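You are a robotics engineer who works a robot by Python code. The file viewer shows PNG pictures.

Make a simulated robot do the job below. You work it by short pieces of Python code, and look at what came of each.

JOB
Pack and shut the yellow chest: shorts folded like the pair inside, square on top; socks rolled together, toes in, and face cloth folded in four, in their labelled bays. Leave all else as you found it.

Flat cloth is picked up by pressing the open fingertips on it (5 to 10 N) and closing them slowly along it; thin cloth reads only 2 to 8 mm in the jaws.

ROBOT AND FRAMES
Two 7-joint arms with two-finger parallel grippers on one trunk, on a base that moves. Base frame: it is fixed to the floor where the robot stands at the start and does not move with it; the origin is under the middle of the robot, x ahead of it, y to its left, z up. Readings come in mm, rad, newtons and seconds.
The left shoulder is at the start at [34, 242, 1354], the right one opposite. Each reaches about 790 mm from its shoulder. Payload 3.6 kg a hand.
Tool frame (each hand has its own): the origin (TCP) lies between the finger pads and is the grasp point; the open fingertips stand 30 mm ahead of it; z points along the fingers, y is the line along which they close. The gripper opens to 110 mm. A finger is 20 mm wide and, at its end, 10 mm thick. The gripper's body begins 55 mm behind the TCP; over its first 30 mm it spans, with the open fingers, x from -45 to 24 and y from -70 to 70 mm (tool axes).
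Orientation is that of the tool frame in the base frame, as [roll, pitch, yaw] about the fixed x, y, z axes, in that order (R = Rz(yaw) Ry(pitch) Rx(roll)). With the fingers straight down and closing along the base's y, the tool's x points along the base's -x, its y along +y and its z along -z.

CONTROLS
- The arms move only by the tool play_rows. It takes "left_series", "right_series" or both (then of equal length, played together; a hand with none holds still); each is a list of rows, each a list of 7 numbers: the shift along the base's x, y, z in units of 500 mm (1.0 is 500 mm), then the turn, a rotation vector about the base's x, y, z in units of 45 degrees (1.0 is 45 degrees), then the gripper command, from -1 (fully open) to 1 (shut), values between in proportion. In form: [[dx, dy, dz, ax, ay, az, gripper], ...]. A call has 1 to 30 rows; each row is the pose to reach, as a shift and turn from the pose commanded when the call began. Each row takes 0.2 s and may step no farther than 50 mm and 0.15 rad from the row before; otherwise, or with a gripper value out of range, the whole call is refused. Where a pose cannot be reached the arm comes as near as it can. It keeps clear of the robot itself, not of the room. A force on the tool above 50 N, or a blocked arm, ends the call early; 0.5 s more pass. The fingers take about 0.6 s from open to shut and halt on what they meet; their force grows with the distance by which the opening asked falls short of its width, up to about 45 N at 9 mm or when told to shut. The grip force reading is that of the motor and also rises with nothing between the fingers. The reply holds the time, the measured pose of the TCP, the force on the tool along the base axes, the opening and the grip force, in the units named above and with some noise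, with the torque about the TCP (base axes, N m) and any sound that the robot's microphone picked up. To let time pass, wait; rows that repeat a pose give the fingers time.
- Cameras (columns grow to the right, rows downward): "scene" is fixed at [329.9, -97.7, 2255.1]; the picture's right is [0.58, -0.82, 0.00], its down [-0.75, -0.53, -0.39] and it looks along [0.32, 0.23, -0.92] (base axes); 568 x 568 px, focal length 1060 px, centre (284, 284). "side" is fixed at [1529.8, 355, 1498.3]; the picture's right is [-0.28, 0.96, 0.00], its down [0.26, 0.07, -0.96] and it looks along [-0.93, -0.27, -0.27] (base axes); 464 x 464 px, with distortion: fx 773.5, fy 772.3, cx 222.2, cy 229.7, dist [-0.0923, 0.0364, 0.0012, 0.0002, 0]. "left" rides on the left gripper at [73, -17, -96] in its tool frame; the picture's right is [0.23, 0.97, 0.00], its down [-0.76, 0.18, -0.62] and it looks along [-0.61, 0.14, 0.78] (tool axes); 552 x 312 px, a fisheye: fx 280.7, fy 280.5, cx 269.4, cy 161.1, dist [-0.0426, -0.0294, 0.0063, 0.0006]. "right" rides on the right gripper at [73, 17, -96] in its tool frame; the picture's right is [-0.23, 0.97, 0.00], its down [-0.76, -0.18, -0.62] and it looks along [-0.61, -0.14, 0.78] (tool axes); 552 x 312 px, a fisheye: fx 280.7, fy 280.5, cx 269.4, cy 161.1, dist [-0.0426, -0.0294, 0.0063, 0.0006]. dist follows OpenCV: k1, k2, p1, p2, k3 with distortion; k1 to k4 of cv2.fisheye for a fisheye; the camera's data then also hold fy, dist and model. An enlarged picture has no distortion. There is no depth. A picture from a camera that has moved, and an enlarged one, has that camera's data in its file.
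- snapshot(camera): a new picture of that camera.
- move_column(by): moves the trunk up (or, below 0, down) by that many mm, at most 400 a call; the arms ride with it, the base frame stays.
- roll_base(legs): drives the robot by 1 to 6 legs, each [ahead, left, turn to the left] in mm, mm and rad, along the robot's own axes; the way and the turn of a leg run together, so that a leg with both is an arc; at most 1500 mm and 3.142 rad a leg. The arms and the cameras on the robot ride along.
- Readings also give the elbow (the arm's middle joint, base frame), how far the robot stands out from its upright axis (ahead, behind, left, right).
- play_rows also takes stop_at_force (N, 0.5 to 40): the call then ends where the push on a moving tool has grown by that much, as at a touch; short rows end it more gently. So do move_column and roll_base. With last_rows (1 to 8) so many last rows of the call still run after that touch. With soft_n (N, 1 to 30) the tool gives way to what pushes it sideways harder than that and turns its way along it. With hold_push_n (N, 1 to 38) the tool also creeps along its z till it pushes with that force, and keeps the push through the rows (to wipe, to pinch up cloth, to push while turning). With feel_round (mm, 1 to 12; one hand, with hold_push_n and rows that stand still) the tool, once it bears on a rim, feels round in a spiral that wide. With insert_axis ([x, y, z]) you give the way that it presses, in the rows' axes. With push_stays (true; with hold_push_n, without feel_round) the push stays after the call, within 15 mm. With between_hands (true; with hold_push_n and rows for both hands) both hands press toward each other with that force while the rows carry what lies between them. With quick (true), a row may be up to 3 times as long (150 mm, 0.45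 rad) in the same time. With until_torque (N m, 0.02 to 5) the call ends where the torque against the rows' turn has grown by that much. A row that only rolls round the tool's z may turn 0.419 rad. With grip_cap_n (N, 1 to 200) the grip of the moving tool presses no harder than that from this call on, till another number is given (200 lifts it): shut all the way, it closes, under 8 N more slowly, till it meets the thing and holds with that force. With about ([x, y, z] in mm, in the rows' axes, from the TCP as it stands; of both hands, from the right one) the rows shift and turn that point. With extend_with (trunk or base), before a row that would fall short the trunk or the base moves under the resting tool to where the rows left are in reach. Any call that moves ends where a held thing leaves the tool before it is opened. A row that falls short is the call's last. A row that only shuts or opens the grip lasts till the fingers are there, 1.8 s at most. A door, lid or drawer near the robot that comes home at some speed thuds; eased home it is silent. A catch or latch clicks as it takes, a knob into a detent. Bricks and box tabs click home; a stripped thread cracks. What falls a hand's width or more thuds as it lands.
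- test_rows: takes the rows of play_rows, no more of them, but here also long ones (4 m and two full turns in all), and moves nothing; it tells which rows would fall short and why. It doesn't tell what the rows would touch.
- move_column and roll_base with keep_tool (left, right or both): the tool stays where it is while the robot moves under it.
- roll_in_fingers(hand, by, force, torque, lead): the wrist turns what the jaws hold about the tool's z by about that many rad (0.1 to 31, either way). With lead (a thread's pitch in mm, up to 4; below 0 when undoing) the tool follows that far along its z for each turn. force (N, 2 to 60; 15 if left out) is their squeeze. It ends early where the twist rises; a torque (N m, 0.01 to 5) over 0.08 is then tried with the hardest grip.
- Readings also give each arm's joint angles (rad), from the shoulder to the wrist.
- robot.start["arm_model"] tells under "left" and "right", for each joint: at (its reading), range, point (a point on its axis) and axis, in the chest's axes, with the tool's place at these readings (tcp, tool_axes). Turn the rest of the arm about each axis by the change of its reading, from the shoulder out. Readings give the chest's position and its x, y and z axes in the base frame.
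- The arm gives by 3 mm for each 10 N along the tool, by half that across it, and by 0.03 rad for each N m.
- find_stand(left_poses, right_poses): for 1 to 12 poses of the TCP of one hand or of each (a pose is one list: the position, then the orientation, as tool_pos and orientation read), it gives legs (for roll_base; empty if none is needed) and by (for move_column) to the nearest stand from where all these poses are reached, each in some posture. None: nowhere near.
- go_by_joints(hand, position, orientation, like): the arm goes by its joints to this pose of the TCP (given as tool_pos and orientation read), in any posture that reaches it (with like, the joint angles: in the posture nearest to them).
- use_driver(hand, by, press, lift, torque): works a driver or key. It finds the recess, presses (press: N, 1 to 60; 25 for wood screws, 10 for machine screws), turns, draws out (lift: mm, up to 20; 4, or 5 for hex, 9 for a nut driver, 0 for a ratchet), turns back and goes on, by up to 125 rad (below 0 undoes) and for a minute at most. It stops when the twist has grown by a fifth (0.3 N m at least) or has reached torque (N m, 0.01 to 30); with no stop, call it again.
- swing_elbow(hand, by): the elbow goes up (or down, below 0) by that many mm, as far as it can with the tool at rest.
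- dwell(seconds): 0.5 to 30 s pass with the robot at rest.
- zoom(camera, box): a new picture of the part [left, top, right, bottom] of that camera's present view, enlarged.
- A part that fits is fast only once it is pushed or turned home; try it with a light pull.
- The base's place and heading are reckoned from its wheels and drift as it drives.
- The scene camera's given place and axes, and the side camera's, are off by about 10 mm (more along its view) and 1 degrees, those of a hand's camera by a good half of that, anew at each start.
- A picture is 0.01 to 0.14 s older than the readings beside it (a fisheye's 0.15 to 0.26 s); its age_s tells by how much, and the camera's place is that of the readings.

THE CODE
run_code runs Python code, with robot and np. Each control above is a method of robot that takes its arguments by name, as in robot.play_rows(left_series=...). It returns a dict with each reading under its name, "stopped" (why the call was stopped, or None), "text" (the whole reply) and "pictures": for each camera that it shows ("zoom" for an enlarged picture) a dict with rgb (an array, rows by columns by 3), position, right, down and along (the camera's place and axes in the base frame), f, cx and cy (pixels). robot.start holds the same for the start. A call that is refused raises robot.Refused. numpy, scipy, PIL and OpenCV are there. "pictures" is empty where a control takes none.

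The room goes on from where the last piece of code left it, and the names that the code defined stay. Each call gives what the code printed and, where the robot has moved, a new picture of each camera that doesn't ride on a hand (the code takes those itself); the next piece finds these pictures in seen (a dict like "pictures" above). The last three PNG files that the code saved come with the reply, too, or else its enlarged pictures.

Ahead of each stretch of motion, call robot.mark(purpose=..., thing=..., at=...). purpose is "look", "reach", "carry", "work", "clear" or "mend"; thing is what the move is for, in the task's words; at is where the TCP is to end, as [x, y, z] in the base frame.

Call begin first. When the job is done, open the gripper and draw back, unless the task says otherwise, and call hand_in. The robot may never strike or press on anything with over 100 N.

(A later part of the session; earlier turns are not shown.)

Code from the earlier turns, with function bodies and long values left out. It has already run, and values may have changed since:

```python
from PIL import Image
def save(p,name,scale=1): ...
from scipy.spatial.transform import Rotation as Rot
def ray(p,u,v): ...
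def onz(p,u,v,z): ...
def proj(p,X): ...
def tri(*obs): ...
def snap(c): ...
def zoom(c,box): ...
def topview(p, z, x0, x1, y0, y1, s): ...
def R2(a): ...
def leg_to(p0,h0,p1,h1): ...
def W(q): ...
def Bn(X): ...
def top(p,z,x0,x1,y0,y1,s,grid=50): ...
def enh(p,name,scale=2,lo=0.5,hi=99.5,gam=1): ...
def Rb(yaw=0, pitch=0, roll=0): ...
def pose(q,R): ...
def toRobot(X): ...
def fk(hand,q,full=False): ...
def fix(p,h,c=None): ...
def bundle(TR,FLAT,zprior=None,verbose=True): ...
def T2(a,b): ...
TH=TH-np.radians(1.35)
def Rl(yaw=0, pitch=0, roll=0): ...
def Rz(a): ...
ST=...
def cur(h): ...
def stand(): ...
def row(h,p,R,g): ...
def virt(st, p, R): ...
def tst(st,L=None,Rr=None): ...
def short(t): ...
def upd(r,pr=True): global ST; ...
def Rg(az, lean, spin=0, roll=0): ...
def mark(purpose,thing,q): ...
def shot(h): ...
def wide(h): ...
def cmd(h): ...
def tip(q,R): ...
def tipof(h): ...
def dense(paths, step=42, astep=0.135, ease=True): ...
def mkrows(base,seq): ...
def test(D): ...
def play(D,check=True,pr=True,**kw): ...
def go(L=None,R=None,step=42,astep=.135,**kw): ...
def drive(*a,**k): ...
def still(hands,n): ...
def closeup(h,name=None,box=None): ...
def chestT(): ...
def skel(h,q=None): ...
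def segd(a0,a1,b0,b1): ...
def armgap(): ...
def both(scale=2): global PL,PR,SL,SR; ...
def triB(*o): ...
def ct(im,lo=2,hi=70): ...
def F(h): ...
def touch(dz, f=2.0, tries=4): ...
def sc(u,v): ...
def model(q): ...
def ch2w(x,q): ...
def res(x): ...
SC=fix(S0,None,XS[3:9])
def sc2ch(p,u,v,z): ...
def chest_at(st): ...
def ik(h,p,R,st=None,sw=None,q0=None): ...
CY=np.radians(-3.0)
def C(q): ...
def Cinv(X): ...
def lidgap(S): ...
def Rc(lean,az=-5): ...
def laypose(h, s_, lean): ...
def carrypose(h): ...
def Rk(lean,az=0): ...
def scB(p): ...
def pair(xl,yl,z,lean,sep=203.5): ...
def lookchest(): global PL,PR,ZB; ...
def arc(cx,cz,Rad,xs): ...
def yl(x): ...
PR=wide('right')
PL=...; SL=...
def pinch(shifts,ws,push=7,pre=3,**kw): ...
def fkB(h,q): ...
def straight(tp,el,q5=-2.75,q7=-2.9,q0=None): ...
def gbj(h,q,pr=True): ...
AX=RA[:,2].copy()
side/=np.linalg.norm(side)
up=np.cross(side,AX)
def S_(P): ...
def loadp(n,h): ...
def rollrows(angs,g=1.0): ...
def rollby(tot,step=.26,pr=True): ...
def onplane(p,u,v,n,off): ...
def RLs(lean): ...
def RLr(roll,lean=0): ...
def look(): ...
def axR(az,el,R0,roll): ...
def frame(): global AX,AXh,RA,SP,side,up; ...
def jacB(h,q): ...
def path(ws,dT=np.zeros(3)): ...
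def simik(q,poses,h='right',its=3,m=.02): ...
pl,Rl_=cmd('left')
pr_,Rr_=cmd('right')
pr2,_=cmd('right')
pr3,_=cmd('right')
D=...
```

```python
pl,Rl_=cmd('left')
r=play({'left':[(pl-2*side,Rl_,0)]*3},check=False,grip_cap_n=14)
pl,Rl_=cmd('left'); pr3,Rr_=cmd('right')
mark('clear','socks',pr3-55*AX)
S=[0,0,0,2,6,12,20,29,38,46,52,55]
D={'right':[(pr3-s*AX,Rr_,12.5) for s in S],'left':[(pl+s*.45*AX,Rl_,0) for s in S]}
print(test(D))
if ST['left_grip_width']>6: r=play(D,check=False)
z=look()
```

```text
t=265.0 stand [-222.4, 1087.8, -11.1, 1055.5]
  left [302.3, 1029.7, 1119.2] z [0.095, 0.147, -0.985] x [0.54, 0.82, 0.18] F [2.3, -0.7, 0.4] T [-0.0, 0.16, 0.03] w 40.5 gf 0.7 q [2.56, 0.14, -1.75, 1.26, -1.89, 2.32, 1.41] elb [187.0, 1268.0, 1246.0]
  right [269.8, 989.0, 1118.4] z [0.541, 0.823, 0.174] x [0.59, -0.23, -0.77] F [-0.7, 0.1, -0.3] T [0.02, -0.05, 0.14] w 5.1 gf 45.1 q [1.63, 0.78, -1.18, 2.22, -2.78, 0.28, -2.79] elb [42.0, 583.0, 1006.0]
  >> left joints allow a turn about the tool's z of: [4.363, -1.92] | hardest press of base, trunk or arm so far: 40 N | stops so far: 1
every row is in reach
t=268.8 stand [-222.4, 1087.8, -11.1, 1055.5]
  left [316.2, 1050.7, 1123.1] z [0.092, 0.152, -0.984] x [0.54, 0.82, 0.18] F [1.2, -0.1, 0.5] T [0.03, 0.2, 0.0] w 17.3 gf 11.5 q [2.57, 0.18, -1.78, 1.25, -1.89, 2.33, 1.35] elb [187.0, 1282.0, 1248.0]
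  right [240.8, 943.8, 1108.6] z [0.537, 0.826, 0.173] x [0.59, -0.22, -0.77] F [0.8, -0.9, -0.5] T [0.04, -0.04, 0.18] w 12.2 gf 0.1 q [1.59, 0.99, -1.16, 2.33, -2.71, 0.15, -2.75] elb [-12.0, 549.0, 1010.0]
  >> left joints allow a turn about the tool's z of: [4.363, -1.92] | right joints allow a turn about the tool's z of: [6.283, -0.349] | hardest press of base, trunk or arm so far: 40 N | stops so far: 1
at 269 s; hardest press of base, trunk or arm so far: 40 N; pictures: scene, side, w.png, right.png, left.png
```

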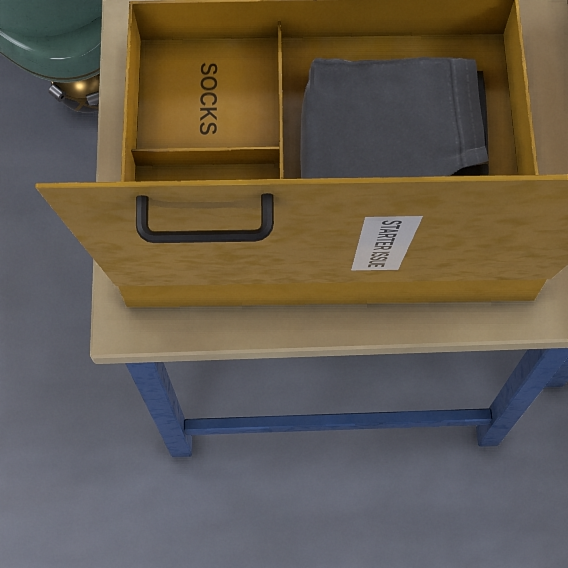

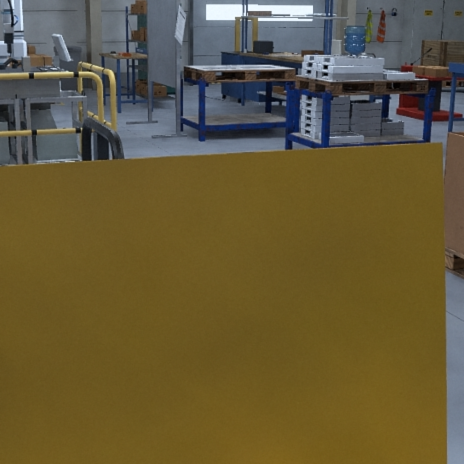

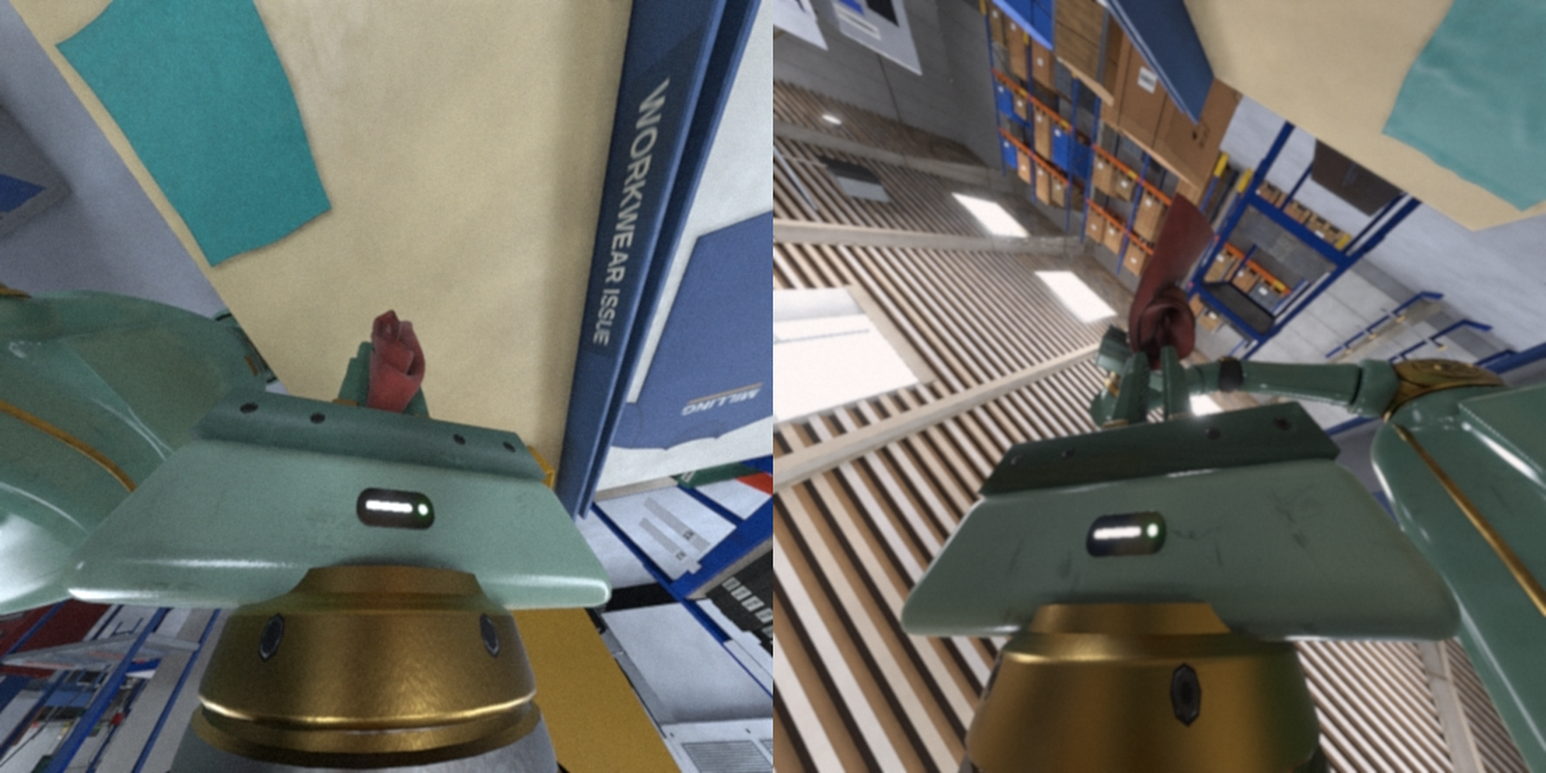

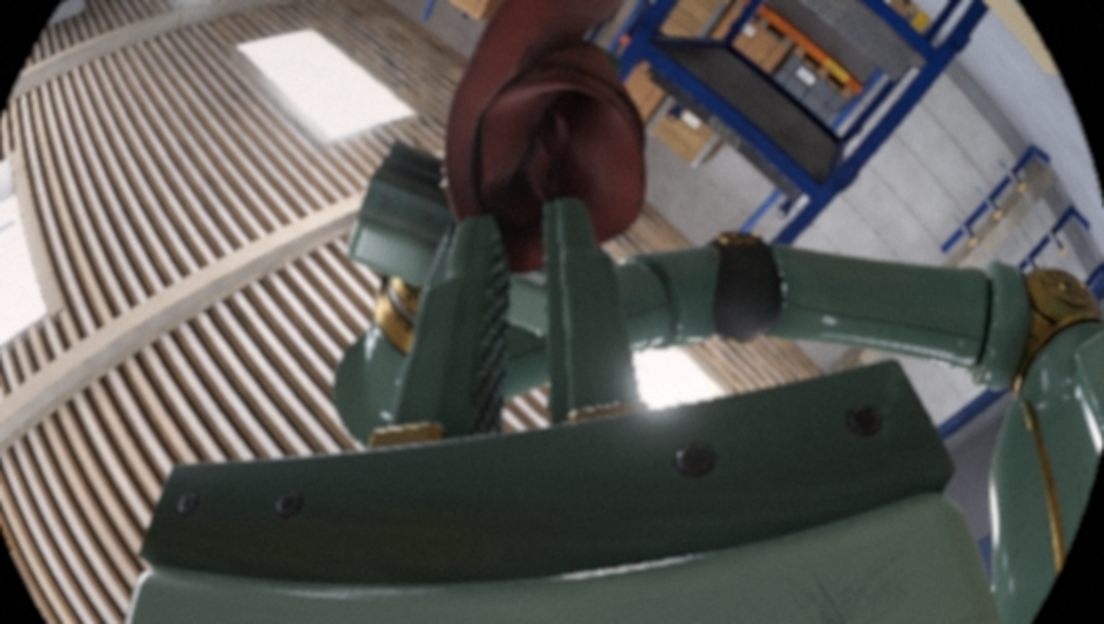

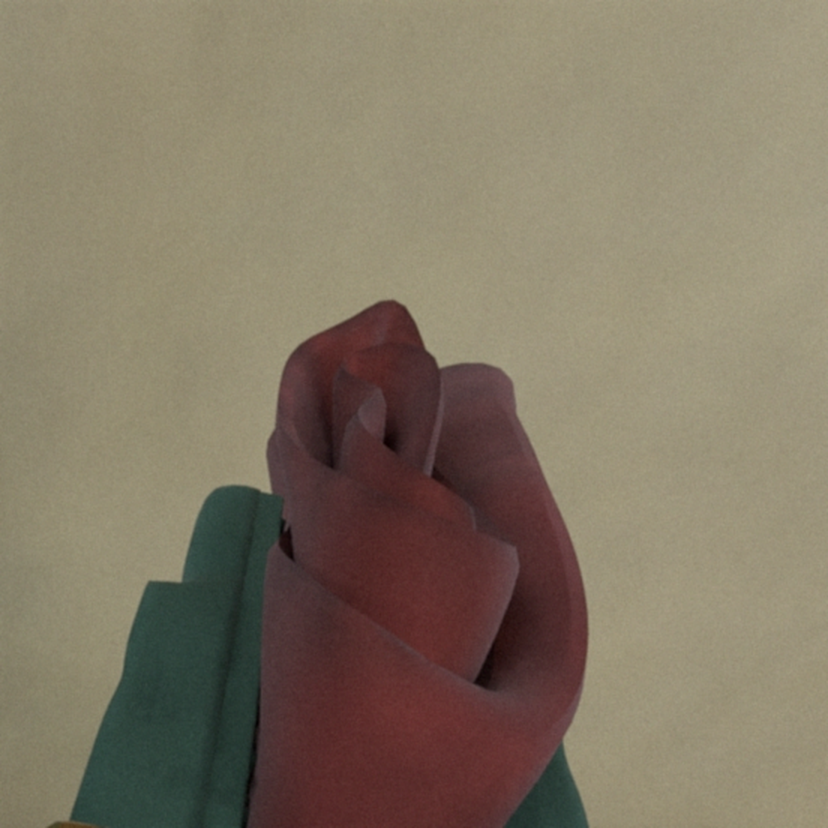

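```python
pl,Rl_=cur('left'); TL=tipof('left')
def Lf(P): return ((np.array(P)-TL)@Rl_).round(1)   # left tool axes from the fingertips
def onL(p,u,v,ax,off):
    o,d=ray(p,u,v); o=Bn(o); d=Rz(-TH)@d; n=Rl_[:,ax]
    return Lf(o+d*(off-(o-TL)@n)/(d@n))
print('camR',Lf(Bn(PR['position'])))
k=552/773
for nm,(u,v),x in (('tail near',(1178,195),-62),('tail near',(1178,195),-50),('tail far',(1215,232),10),('tail far',(1215,232),25),('roll bottom',(1178,284),-55),('roll -side',(1195,335),-60),('roll +side',(1128,325),-60),('top',(1152,368),-60)):
    print(nm,onL(PR,(u-773)*k,v*k,0,x))
zr=fix(zoom('right',[200,0,380,180]),'right'); enh(zr,'a.png',1.5,gam=.6)
print(C([0,0,804]),C([228,-230,804]),C([170,-100,820]),np.degrees(CY))
```

```text
camR [-228.6   27.5   29. ]
tail near [-62.   23.9  56.1]
tail near [-50.   23.6  58. ]
tail far [ 10.  -24.2  61.7]
tail far [ 25.  -27.4  63.7]
roll bottom [-55.   -2.2  11.6]
roll -side [-60.  -38.3 -19.1]
roll +side [-60.   24.2 -38. ]
top [-60.  -16.1 -72.2]
[ 59. 510. 804.] [274.65026399 268.38260898 804.        ] [223.53342528 401.23993396 820.        ] -3.0000000000000004
at 269 s; hardest press of base, trunk or arm so far: 40 N; pictures: a.png
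```

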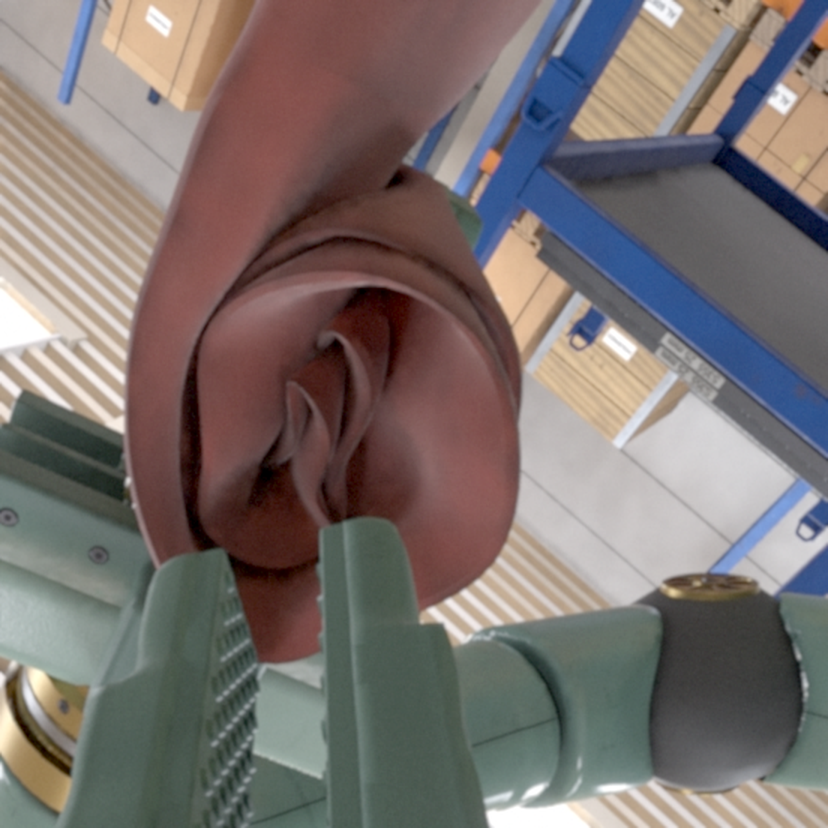

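```python
def rel(st,a,l,z): return np.r_[np.array(st[:2])+R2(np.radians(st[2]))@[a,l],z]
S1=(-220,690,-21,1055.5)
st0=stand()
def Rsock(t): return Rz(CY)@Rot.from_euler('x',np.radians(-t)).as_matrix()@np.diag([1.,-1,-1])
PLc=[((125,-62,930),-10),((125,-72,880),-10),((125,-110,851),-5),((125,-140,837),8),((125,-165,830),22),((125,-180,829),35)]
q=np.array(ST['left_joint angles'])
for c_,t in PLc:
    R_=Rsock(t); q,S,e,sw=ik('left',tip(C(c_),R_),R_,st=S1,q0=q,sw=35); print(c_,q.round(2),round(e,1),S[1:3].round().tolist())
print(tst(S1,L=[(tip(C(c_),Rsock(t)),Rsock(t)) for c_,t in PLc]))
q0=np.array(ST['right_joint angles'])
for yaw in (90,45,0):
  for sw in (10,30):
    R_=Rl(yaw+st0[2],10); P=rel(st0,350,-360,1090)
    q,S,e,sw_=ik('right',P,R_,q0=np.array([2.3,.8,-1.6,1.8,-2.0,1.7,0.5]),sw=sw); print(yaw,q.round(2),round(e,1),S.round().tolist())
```

```text
(125, -62, 930) [ 2.37 -0.21 -1.87  1.28 -1.54  1.87  1.06] 0.0 [[196.0, 689.0, 1188.0], [179.0, 403.0, 1147.0]]
(125, -72, 880) [ 2.29 -0.26 -1.93  1.26 -1.54  1.76  1.13] 0.0 [[198.0, 675.0, 1162.0], [178.0, 393.0, 1097.0]]
(125, -110, 851) [ 2.22 -0.33 -1.97  1.16 -1.51  1.62  1.16] 0.0 [[189.0, 655.0, 1140.0], [177.0, 375.0, 1070.0]]
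(125, -140, 837) [ 2.22 -0.27 -1.99  1.28 -1.44  1.27  1.36] 0.0 [[203.0, 669.0, 1142.0], [178.0, 394.0, 1055.0]]
(125, -165, 830) [ 2.21 -0.2  -2.02  1.42 -1.45  0.9   1.58] 0.0 [[218.0, 687.0, 1141.0], [180.0, 421.0, 1034.0]]
(125, -180, 829) [ 2.19 -0.13 -2.06  1.56 -1.64  0.58  1.9 ] 0.0 [[232.0, 704.0, 1137.0], [181.0, 450.0, 1009.0]]
left hand would fall short: row 1, 2, 3, 4, 5, 6 (row 1: the arm would meet the other arm; short by 78.0 mm and 0.279 rad; another posture of the arm reaches the last pose; with extend_with the robot looks for a place from which the rows are in reach)
90 [ 2.97  1.42 -1.84  2.2  -2.1   2.62  1.38] 1.4 [[-150.0, 827.0, 1050.0], [-169.0, 521.0, 1114.0], [20.0, 668.0, 1277.0], [52.0, 668.0, 1090.0]]
90 [ 2.97  1.41 -1.84  2.2  -2.1   2.61  1.39] 2.3 [[-150.0, 827.0, 1050.0], [-168.0, 521.0, 1115.0], [21.0, 669.0, 1277.0], [53.0, 668.0, 1090.0]]
45 [ 2.97  1.42 -1.84  2.2  -2.1   2.62  2.17] 1.4 [[-150.0, 827.0, 1050.0], [-169.0, 521.0, 1114.0], [20.0, 668.0, 1277.0], [52.0, 668.0, 1090.0]]
45 [ 2.97  1.41 -1.84  2.2  -2.1   2.61  2.17] 2.3 [[-150.0, 827.0, 1050.0], [-168.0, 521.0, 1115.0], [21.0, 669.0, 1277.0], [53.0, 668.0, 1090.0]]
0 [ 2.97  1.42 -1.84  2.2  -2.1   2.62  2.96] 1.4 [[-150.0, 827.0, 1050.0], [-169.0, 521.0, 1114.0], [20.0, 668.0, 1277.0], [52.0, 668.0, 1090.0]]
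0 [ 2.97  1.41 -1.84  2.2  -2.1   2.61  2.96] 2.3 [[-150.0, 827.0, 1050.0], [-168.0, 521.0, 1115.0], [21.0, 669.0, 1277.0], [53.0, 668.0, 1090.0]]
at 269 s; hardest press of base, trunk or arm so far: 40 N; pictures: scene, side
```

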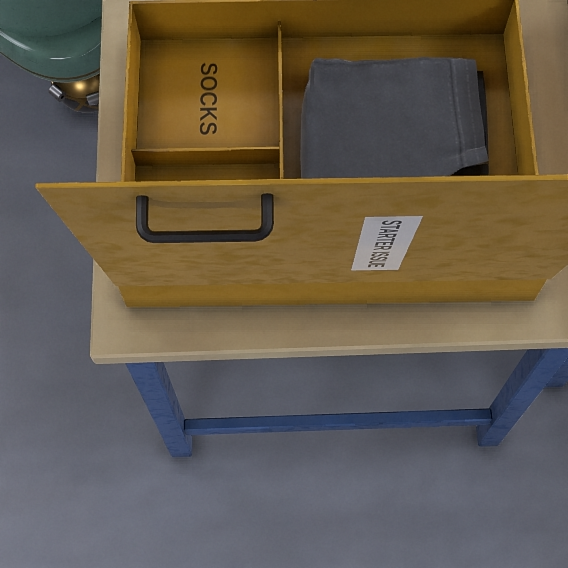

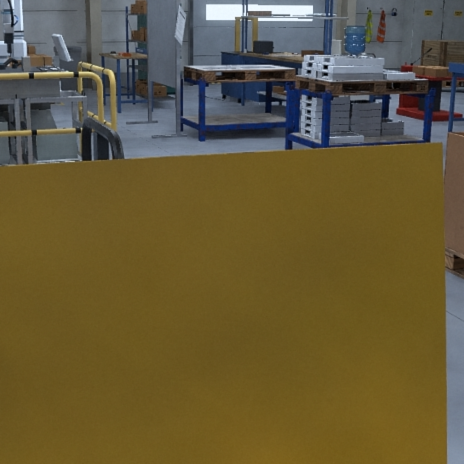

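```python
S1=(-215,640,-21,1055.5)
q=np.array(ST['left_joint angles']); LS=[]
for c_,t in PLc:
    R_=Rsock(t); q,S,e,sw=ik('left',tip(C(c_),R_),R_,st=S1,q0=q,sw=35); LS.append(S); print(c_,q.round(2),round(e,1),S[1:3].round().tolist())
for a,l,z_,lean in ((340,-400,1000,15),(350,-420,1000,25),(360,-400,990,20)):
  for sw in (-10,10):
    R_=Rz(np.radians(S1[2]))@Rl(60,lean); P=rel(S1,a,l,z_)
    q,S,e,sw_=ik('right',P,R_,st=S1,q0=np.array([2.3,.8,-1.6,1.8,-2.0,1.7,1.5]),sw=sw)
    g=min(segd(A_[i],A_[i+1],S[j],S[j+1]) for A_ in LS for i in range(3) for j in range(3))
    print((a,l,z_,lean,sw),q.round(2),round(e,1),S[1:].round().tolist(),'lid',lidgap(S),'gap',round(g))
```

```text
(125, -62, 930) [ 2.42 -0.05 -1.87  1.55 -1.5   1.78  1.19] 0.0 [[220.0, 683.0, 1207.0], [179.0, 403.0, 1147.0]]
(125, -72, 880) [ 2.34 -0.1  -1.93  1.54 -1.52  1.67  1.27] 0.0 [[225.0, 666.0, 1182.0], [178.0, 393.0, 1097.0]]
(125, -110, 851) [ 2.28 -0.17 -1.96  1.46 -1.5   1.52  1.32] 0.0 [[220.0, 645.0, 1163.0], [177.0, 375.0, 1070.0]]
(125, -140, 837) [ 2.27 -0.12 -1.99  1.56 -1.48  1.19  1.5 ] 0.0 [[230.0, 658.0, 1161.0], [178.0, 394.0, 1055.0]]
(125, -165, 830) [ 2.26 -0.06 -2.03  1.68 -1.56  0.84  1.74] 0.0 [[242.0, 675.0, 1158.0], [180.0, 421.0, 1034.0]]
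(125, -180, 829) [ 2.24  0.   -2.08  1.79 -1.84  0.56  2.11] 0.0 [[253.0, 692.0, 1151.0], [181.0, 450.0, 1009.0]]
(340, -400, 1000, 15, -10) [ 1.59  1.86 -0.76  2.42 -1.93  2.02  2.05] 0.0 [[-355.0, 109.0, 1090.0], [-87.0, 162.0, 1184.0], [-41.0, 145.0, 1000.0]] lid 79 gap 321
(340, -400, 1000, 15, 10) [ 1.13  2.12 -0.49  2.42 -1.62  1.59  2.13] 0.0 [[-376.0, 151.0, 1171.0], [-87.0, 162.0, 1184.0], [-41.0, 145.0, 1000.0]] lid 79 gap 321
(350, -420, 1000, 25, -10) [ 1.72  1.99 -0.93  2.44 -1.89  1.76  2.06] 0.0 [[-388.0, 132.0, 1082.0], [-114.0, 151.0, 1172.0], [-39.0, 122.0, 1000.0]] lid 60 gap 336
(350, -420, 1000, 25, 10) [ 1.26  2.21 -0.68  2.44 -1.61  1.35  2.13] 0.0 [[-402.0, 174.0, 1165.0], [-114.0, 151.0, 1172.0], [-39.0, 122.0, 1000.0]] lid 60 gap 336
(360, -400, 990, 20, -10) [ 1.68  1.85 -0.9   2.44 -1.97  1.9   2.12] 0.0 [[-353.0, 106.0, 1080.0], [-83.0, 161.0, 1169.0], [-22.0, 138.0, 990.0]] lid 62 gap 315
(360, -400, 990, 20, 10) [ 1.14  2.09 -0.54  2.44 -1.68  1.47  2.22] 0.0 [[-372.0, 144.0, 1164.0], [-83.0, 161.0, 1169.0], [-22.0, 138.0, 990.0]] lid 62 gap 315
at 269 s; hardest press of base, trunk or arm so far: 40 N; pictures: none, as the robot has not moved
```

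```python
R_=Rz(np.radians(S1[2]))@Rl(60,10); P=rel(S1,410,-330,1025)
for sw in (0,15,30):
    qP,S,e,sw_=ik('right',P,R_,st=S1,q0=np.array([2.3,.8,-1.6,1.8,-2.0,1.7,1.5]),sw=sw)
    g=min(segd(A_[i],A_[i+1],S[j],S[j+1]) for A_ in LS for i in range(3) for j in range(3))
    print(sw,qP.round(2),round(e,1),S[1:].round().tolist(),'lid',lidgap(S),'gap',round(g))
qP,S,e,sw_=ik('right',P,R_,st=S1,q0=np.array([2.3,.8,-1.6,1.8,-2.0,1.7,1.5]),sw=5)
q0=np.array(ST['right_joint angles'])
for t in np.linspace(0,1,11):
    p,R,pts=fkB('right',q0+(qP-q0)*t); T_=p+30*R[:,2]; print(T_.round(),Lf(T_),pts[3].round())
```

```text
0 [ 2.97  1.29 -2.17  2.24 -1.89  2.04  2.3 ] 0.0 [[-234.0, 74.0, 1141.0], [19.0, 197.0, 1212.0], [50.0, 185.0, 1025.0]] lid 103 gap 230
15 [ 2.97  1.28 -2.18  2.24 -1.89  2.04  2.3 ] 0.7 [[-233.0, 75.0, 1142.0], [20.0, 197.0, 1212.0], [50.0, 185.0, 1025.0]] lid 103 gap 230
30 [ 2.97  1.28 -2.18  2.24 -1.89  2.04  2.3 ] 1.4 [[-232.0, 75.0, 1143.0], [20.0, 198.0, 1212.0], [50.0, 185.0, 1025.0]] lid 103 gap 229
[ 256.  969. 1114.] [-101.3   -5.3  -39.4] [ -12.  549. 1009.]
[ 284.  947. 1099.] [-106.7   30.   -25.2] [ -16.  544. 1034.]
[ 305.  917. 1082.] [-123.1   64.1  -10.9] [ -23.  541. 1057.]
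[ 317.  880. 1064.] [-150.3   94.3    2. ] [ -33.  538. 1077.]
[ 318.  839. 1047.] [-186.6  117.9   12.6] [ -46.  535. 1096.]
[ 308.  797. 1032.] [-229.5  132.4   20.5] [ -61.  533. 1111.]
[ 286.  758. 1018.] [-275.9  135.8   25.8] [ -77.  531. 1123.]
[ 254.  725. 1007.] [-322.   127.3   28.7] [ -94.  530. 1132.]
[215. 701. 999.] [-364.7  107.3   29.4] [-111.  529. 1138.]
[169. 687. 995.] [-401.1   76.9   27.5] [-128.  528. 1141.]
[121. 684. 995.] [-429.6   38.5   22.2] [-144.  527. 1141.]
at 269 s; hardest press of base, trunk or arm so far: 40 N; pictures: none, as the robot has not moved
```

```python
qP,S,e,sw_=ik('right',P,R_,st=S1,q0=np.array([2.3,.8,-1.6,1.8,-2.0,1.7,1.5]),sw=-12); print(qP.round(2),S.round().tolist(),lidgap(S))
mark('clear','socks',fkB('right',qP)[0])
r=gbj('right',qP)
qr=ST['right_joint angles']; c_,A_=chest_at(S1); pt,Rt,pts,_=fk('right',qr,True); S=np.vstack([pts[[1,3,5]],pt])@A_.T+c_; print(S.round().tolist(),lidgap(S))
Pc,Rc=virt(S1,tip(C([125,-62,1010]),Rsock(-10)),Rsock(-10))
D=dense({'left':[(Pc,Rc,0)]},step=30); print(len(D['left']),test(D))
qs,E,er=simik(ST['left_joint angles'],[(a[0],a[1]) for a in D['left']],'left'); print(qs[-1].round(2),E[-1].round(),er.max())
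```

```text
[ 2.3   1.33 -1.43  2.24 -2.13  2.33  2.19] [[-188.0, 371.0, 1050.0], [-210.0, 62.0, 1097.0], [19.0, 197.0, 1212.0], [50.0, 185.0, 1025.0]] 103
t=274.2 stand [-222.4, 1087.8, -11.1, 1055.8]
  left [315.7, 1050.0, 1123.1] z [0.092, 0.154, -0.984] x [0.54, 0.82, 0.18] F [1.3, -0.2, 0.3] T [0.04, 0.22, 0.0] w 17.3 gf 11.7 q [2.57, 0.18, -1.78, 1.25, -1.89, 2.33, 1.35] elb [187.0, 1282.0, 1248.0]
  right [115.5, 684.8, 1025.3] z [0.174, -0.035, -0.984] x [-0.65, -0.75, -0.09] F [1.2, -0.2, -1.1] T [0.04, 0.12, 0.02] w 12.2 gf 0.0 q [2.24, 1.33, -1.36, 2.24, -2.15, 2.35, 2.17] elb [-117.0, 519.0, 1094.0]
  >> hardest press of base, trunk or arm so far: 40 N | stops so far: 1
[[-188.0, 371.0, 1050.0], [-209.0, 61.0, 1094.0], [17.0, 197.0, 1213.0], [49.0, 185.0, 1026.0]] 102
8 every row is in reach
[ 2.4  -0.03 -1.63  1.42 -1.76  2.18  0.99] [ 200. 1211. 1209.] 1.770610356028565e-05
at 274 s; hardest press of base, trunk or arm so far: 40 N; pictures: scene, side
```

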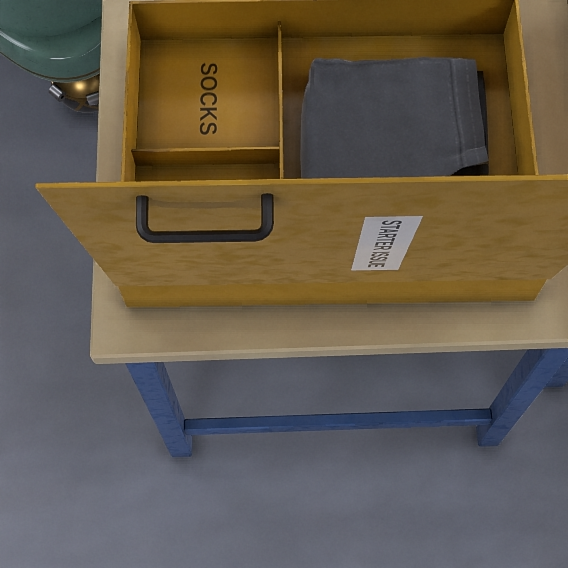

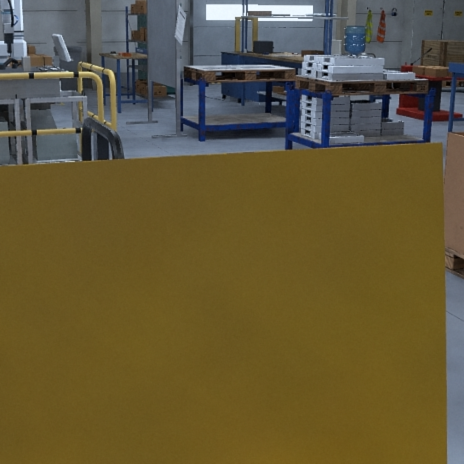

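```python
PLF=PL
mark('carry','socks',tip(C([125,-62,1010]),Rsock(-10)))
r=play(D,check=False,pr=False)
r=drive(-219,640,-21)
def lookbay():
    global SC
    SC=scB(zoom('scene',[90,0,320,230])); save(SC,'a.png',1.5)
both(); lookbay()
```

```text
leg [ 127.356 -429.937   -0.172]
t=280.2 stand [-212.4, 637.5, -21.3, 1055.8]
  left [178.7, 434.5, 1036.6] z [0.019, 0.176, -0.984] x [1.0, -0.06, 0.01] F [0.9, -0.0, 0.0] T [0.02, 0.11, 0.12] w 17.0 gf 11.9 q [2.4, -0.03, -1.64, 1.44, -1.76, 2.17, 1.0] elb [221.0, 687.0, 1209.0]
  right [48.9, 182.9, 1024.9] z [0.165, -0.065, -0.984] x [-0.77, -0.63, -0.09] F [0.6, -0.8, -0.7] T [0.08, 0.06, 0.02] w 12.2 gf 0.0 q [2.24, 1.33, -1.36, 2.24, -2.15, 2.35, 2.17] elb [-208.0, 59.0, 1094.0]
  >> hardest press of base, trunk or arm so far: 40 N | stops so far: 1
at 281 s; hardest press of base, trunk or arm so far: 40 N; pictures: scene, side, left.png, right.png, a.png
```

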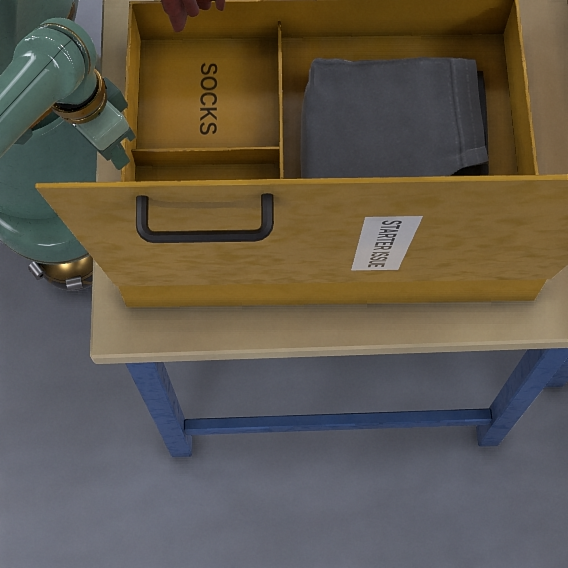

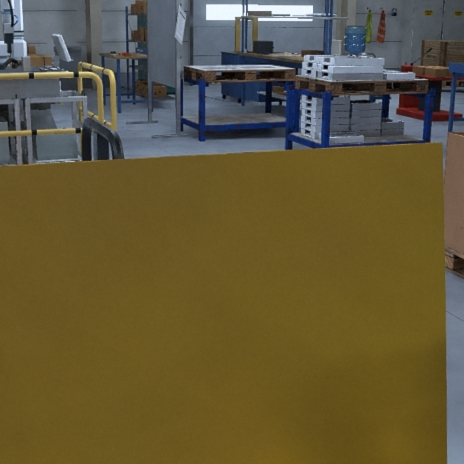

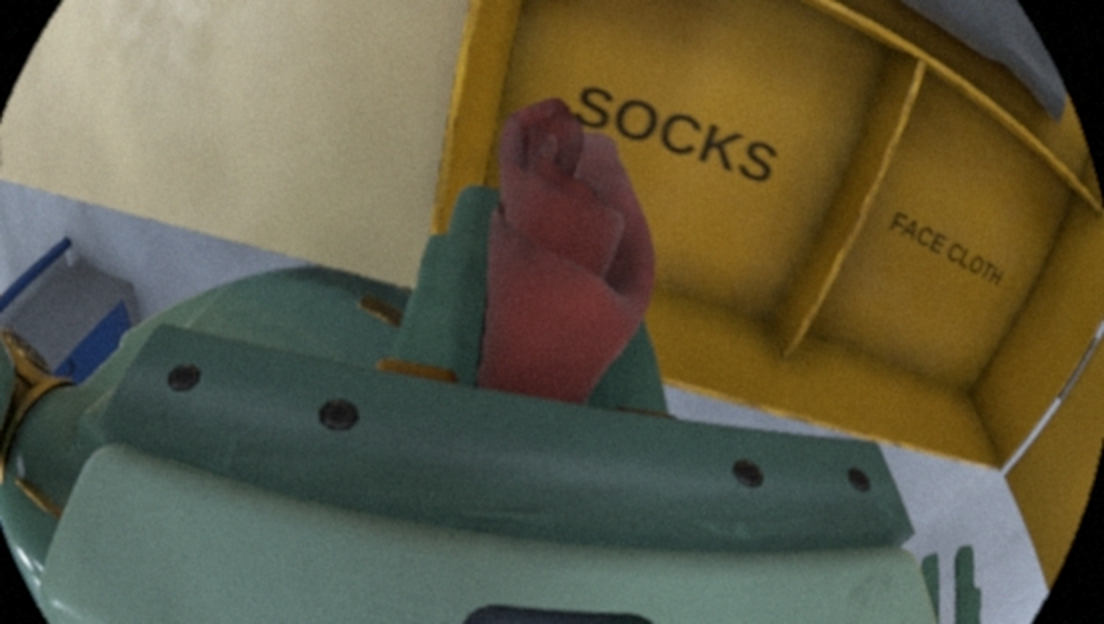

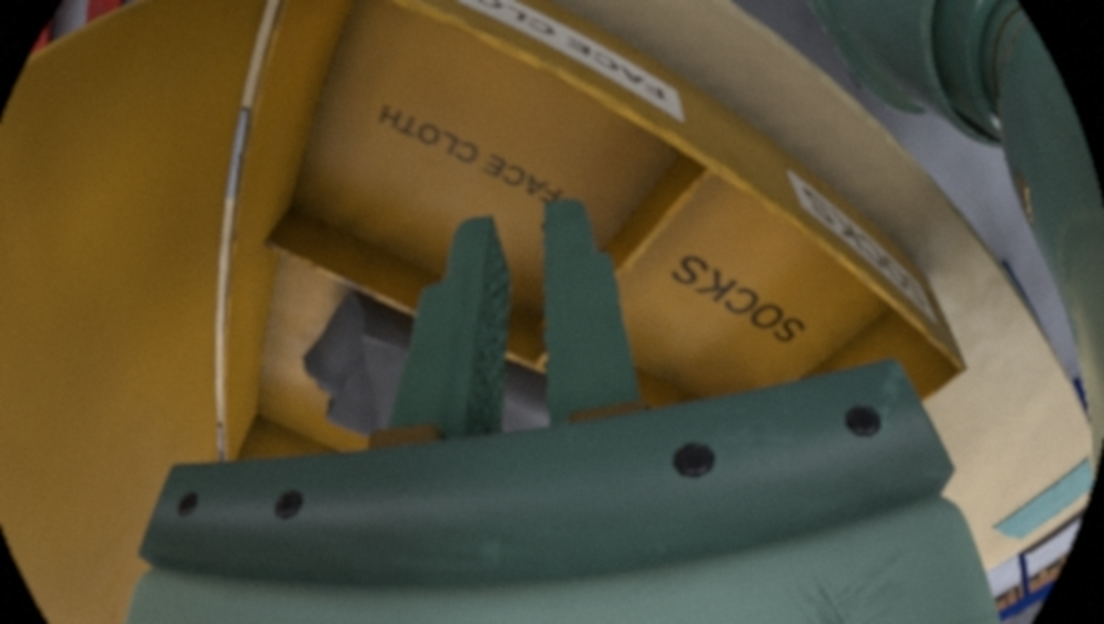

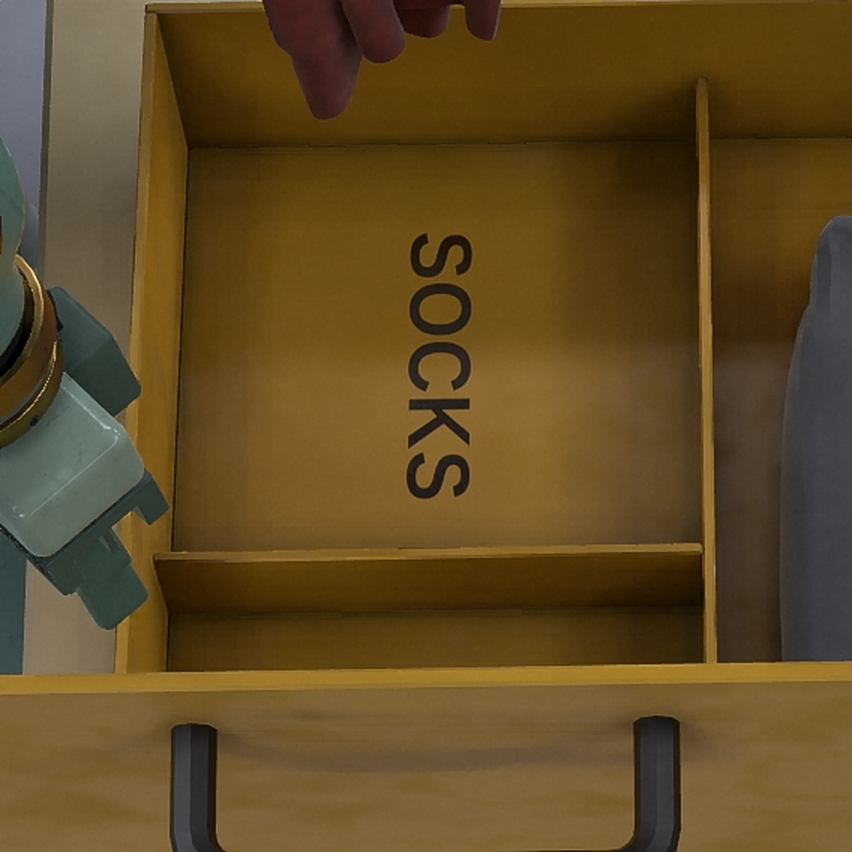

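```python
for nm,p,(u,v),z_ in (('junction',SL,(922,62),853),('mid front',SL,(785,355),853),('left rim',SL,(458,100),901),('front rim',SL,(750,405),901),('front right',SL,(1003,471),901),('R front-left',SR,(963,370),901),('R junction',SR,(540,368),853),('R cross-right',SR,(266,243),853)):
    print(nm,Cinv(Bn(onz(p,u/2,v/2,z_))).round(1))
Image.fromarray(np.hstack([PL['rgb'],PR['rgb']]).astype('uint8')).resize((1546,773),Image.LANCZOS).save('w.png')
wp=[(tip(C(c_),Rsock(t)),Rsock(t),0) for c_,t in PLc]
D=dense({'left':wp},step=16,astep=.1); print(len(D['left']),test(D))
qs,E,er=simik(ST['left_joint angles'],[(a[0],a[1]) for a in D['left']],'left'); print(qs[-1].round(2),E[-1].round(),er.max(),E[:,2].min())
```

```text
junction [ 223.4 -234.7  853. ]
mid front [  14.5 -233.8  853. ]
left rim [124.8 -12.2 901. ]
front rim [   4.8 -204.6  901. ]
front right [   5.5 -469.   901. ]
R front-left [ -1.8 -11.6 901. ]
R junction [ 217.2 -229.8  853. ]
R cross-right [ 218.5 -447.6  853. ]
19 every row is in reach
[ 1.71  0.14 -1.55  1.8  -2.32  1.23  1.69] [ 280.  722. 1003.] 4.567335578133273e-06 1002.9529046487448
at 281 s; hardest press of base, trunk or arm so far: 40 N; pictures: scene, side, w.png
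```

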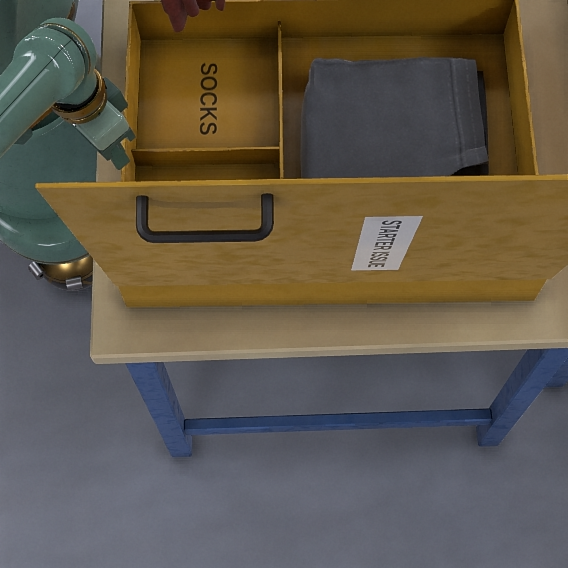

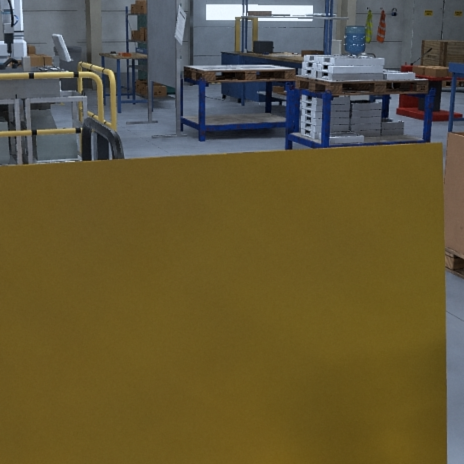

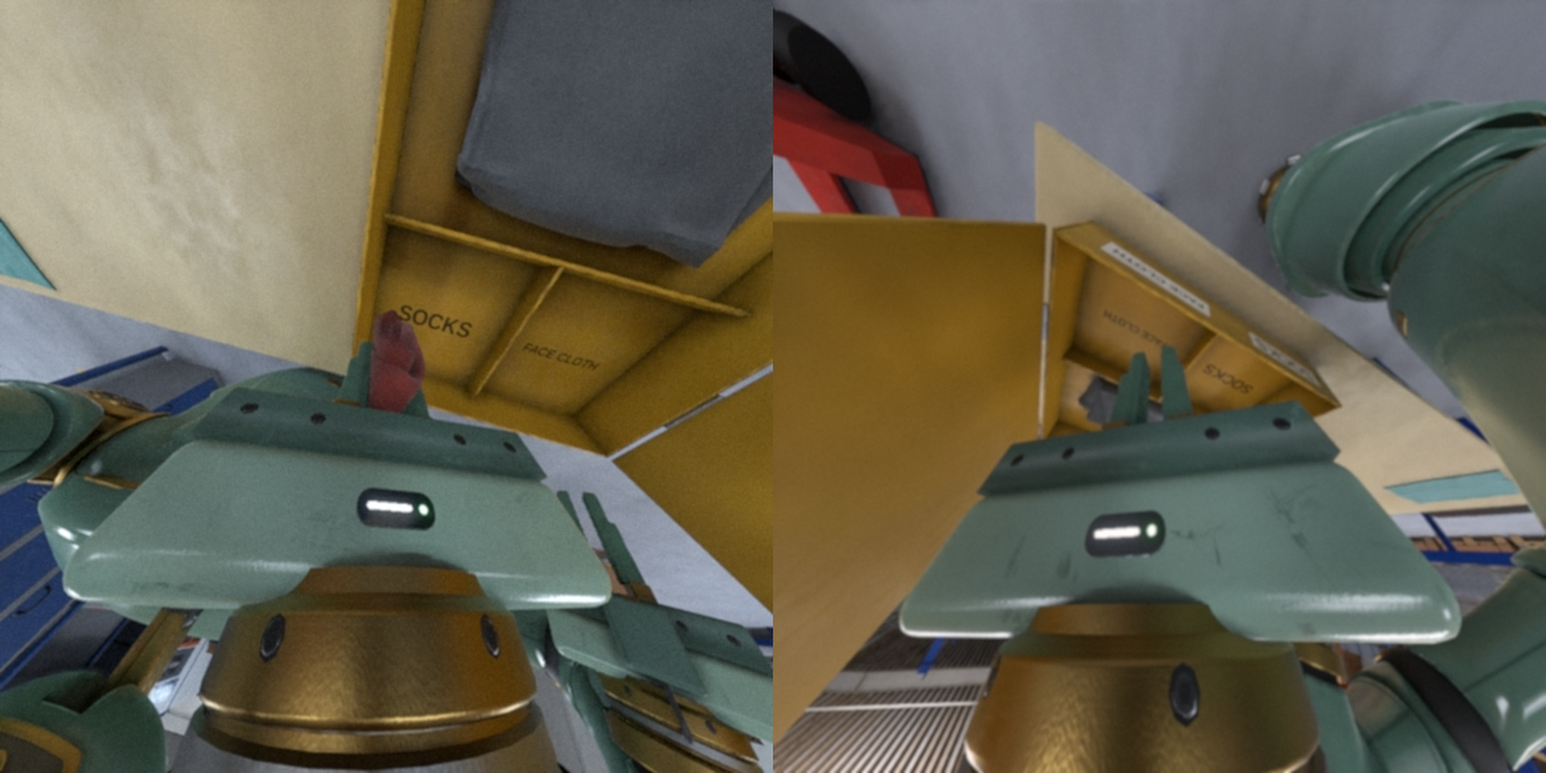

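```python
PLc=[((125,-66,930),-10),((125,-76,880),-10),((125,-113,851),-6),((125,-143,837),7),((125,-168,831),22),((125,-183,830),35)]
wp=[(tip(C(c_),Rsock(t)),Rsock(t),0) for c_,t in PLc]
D=dense({'left':wp},step=16,astep=.1)
mark('carry','socks',wp[-1][0])
r=play(D); both(); lookbay()
zl=fix(zoom('left',[150,0,410,220]),'left'); enh(zl,'left.png',1.5,gam=.8)
zr=fix(zoom('right',[300,60,460,220]),'right'); enh(zr,'right.png',1.5,gam=.8)
```

```text
t=285.6 stand [-212.4, 637.5, -21.3, 1055.8]
  left [175.5, 337.2, 854.1] z [-0.027, -0.574, -0.818] x [1.0, -0.05, 0.0] F [-1.9, 1.0, -1.2] T [-0.04, -0.21, 0.18] w 17.0 gf 11.8 q [1.72, 0.13, -1.55, 1.78, -2.31, 1.22, 1.7] elb [279.0, 719.0, 1006.0]
  right [49.1, 183.1, 1025.0] z [0.165, -0.065, -0.984] x [-0.77, -0.63, -0.09] F [0.8, -0.8, -0.8] T [0.09, 0.07, 0.03] w 12.2 gf 0.0 q [2.24, 1.33, -1.36, 2.24, -2.15, 2.35, 2.17] elb [-208.0, 59.0, 1094.0]
  >> left joints allow a turn about the tool's z of: [6.283, -1.745] | hardest press of base, trunk or arm so far: 40 N | stops so far: 1
at 293 s; hardest press of base, trunk or arm so far: 40 N; pictures: scene, side, a.png, left.png, right.png
```

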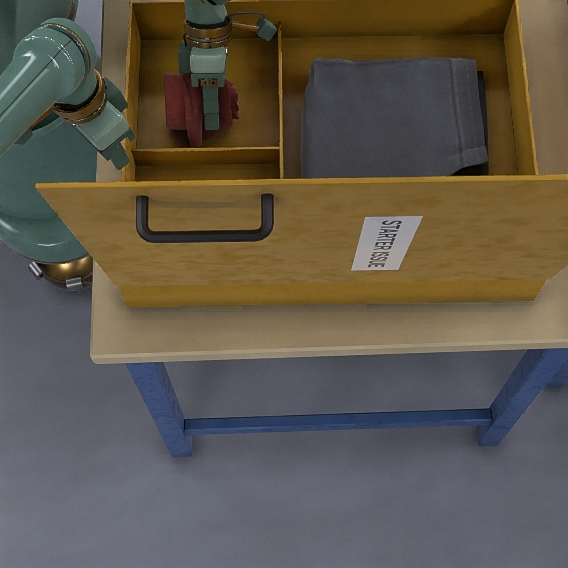

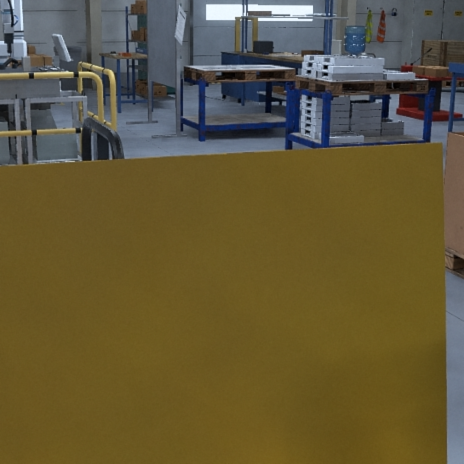

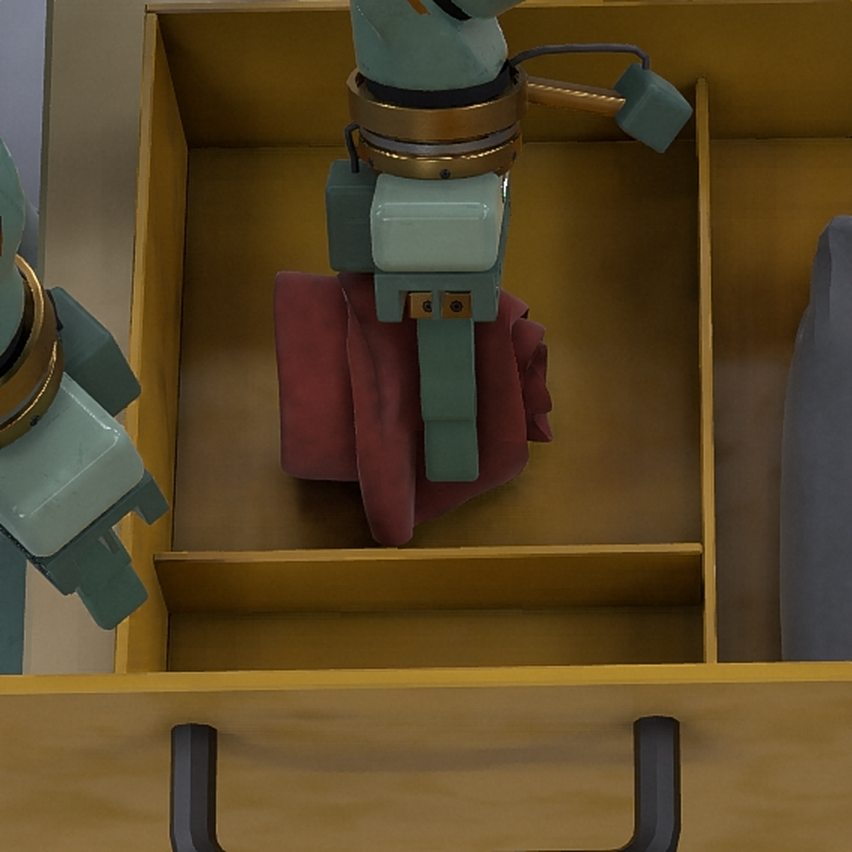

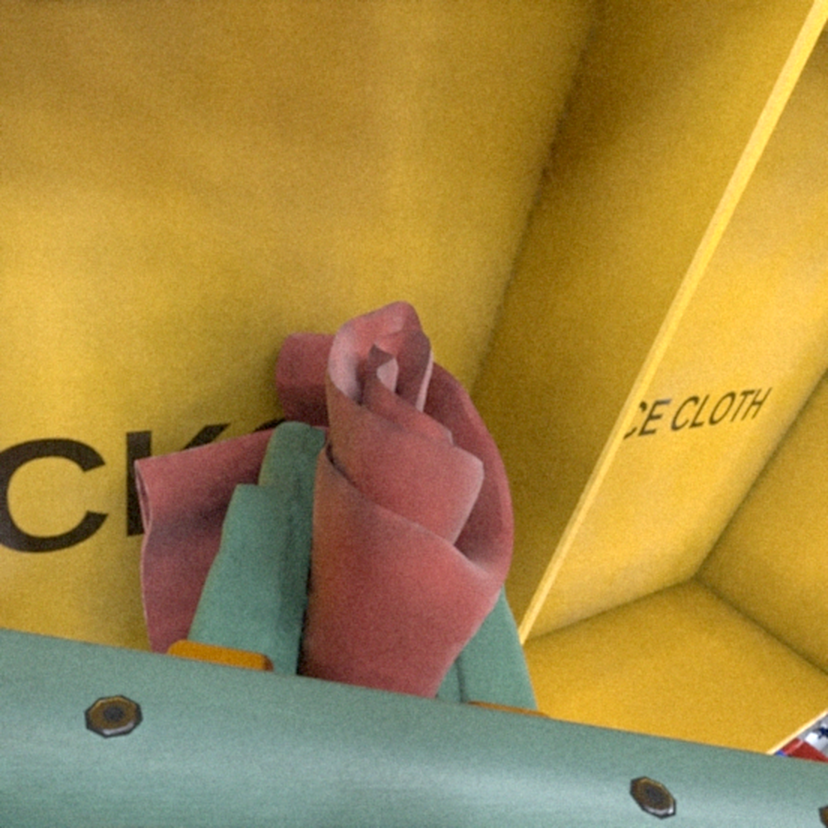

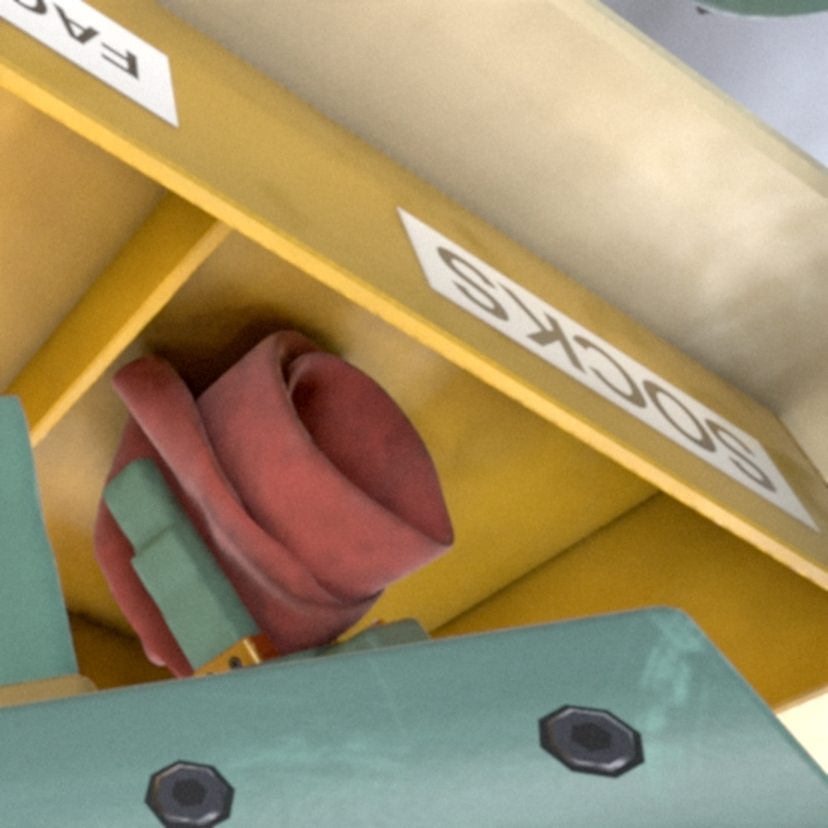

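```python
pl,Rl_=cmd('left'); zf=Rl_[:,2]; U=np.array([0,0,1.])
mark('clear','socks',pl-85*zf+40*U)
D={'left':[(pl+1*U,Rl_,26),(pl+3*U,Rl_,38),(pl+5*U,Rl_,48),(pl+5*U-6*zf,Rl_,58),(pl+5*U-16*zf,Rl_,66),(pl+6*U-30*zf,Rl_,72),(pl+10*U-46*zf,Rl_,76),(pl+18*U-62*zf,Rl_,76),(pl+30*U-76*zf,Rl_,76),(pl+40*U-85*zf,Rl_,76)]}
# clearance of the body's side from the left wall at rim height
for p_,R_,w in D['left']:
    T_=p_+30*R_[:,2]; a=Cinv(T_-70*R_[:,1]-85*R_[:,2]); print(a.round(),'y at rim',round(a[1]+max(0,901-a[2])*np.tan(np.radians(35))))
```

```text
[125. -77. 860.] y at rim -49
[125. -77. 862.] y at rim -50
[125. -77. 864.] y at rim -51
[125. -73. 869.] y at rim -51
[125. -68. 878.] y at rim -51
[125. -60. 890.] y at rim -52
[125. -51. 907.] y at rim -51
[125. -41. 928.] y at rim -41
[125. -33. 952.] y at rim -33
[125. -28. 969.] y at rim -28
at 293 s; hardest press of base, trunk or arm so far: 40 N; pictures: none, as the robot has not moved
```

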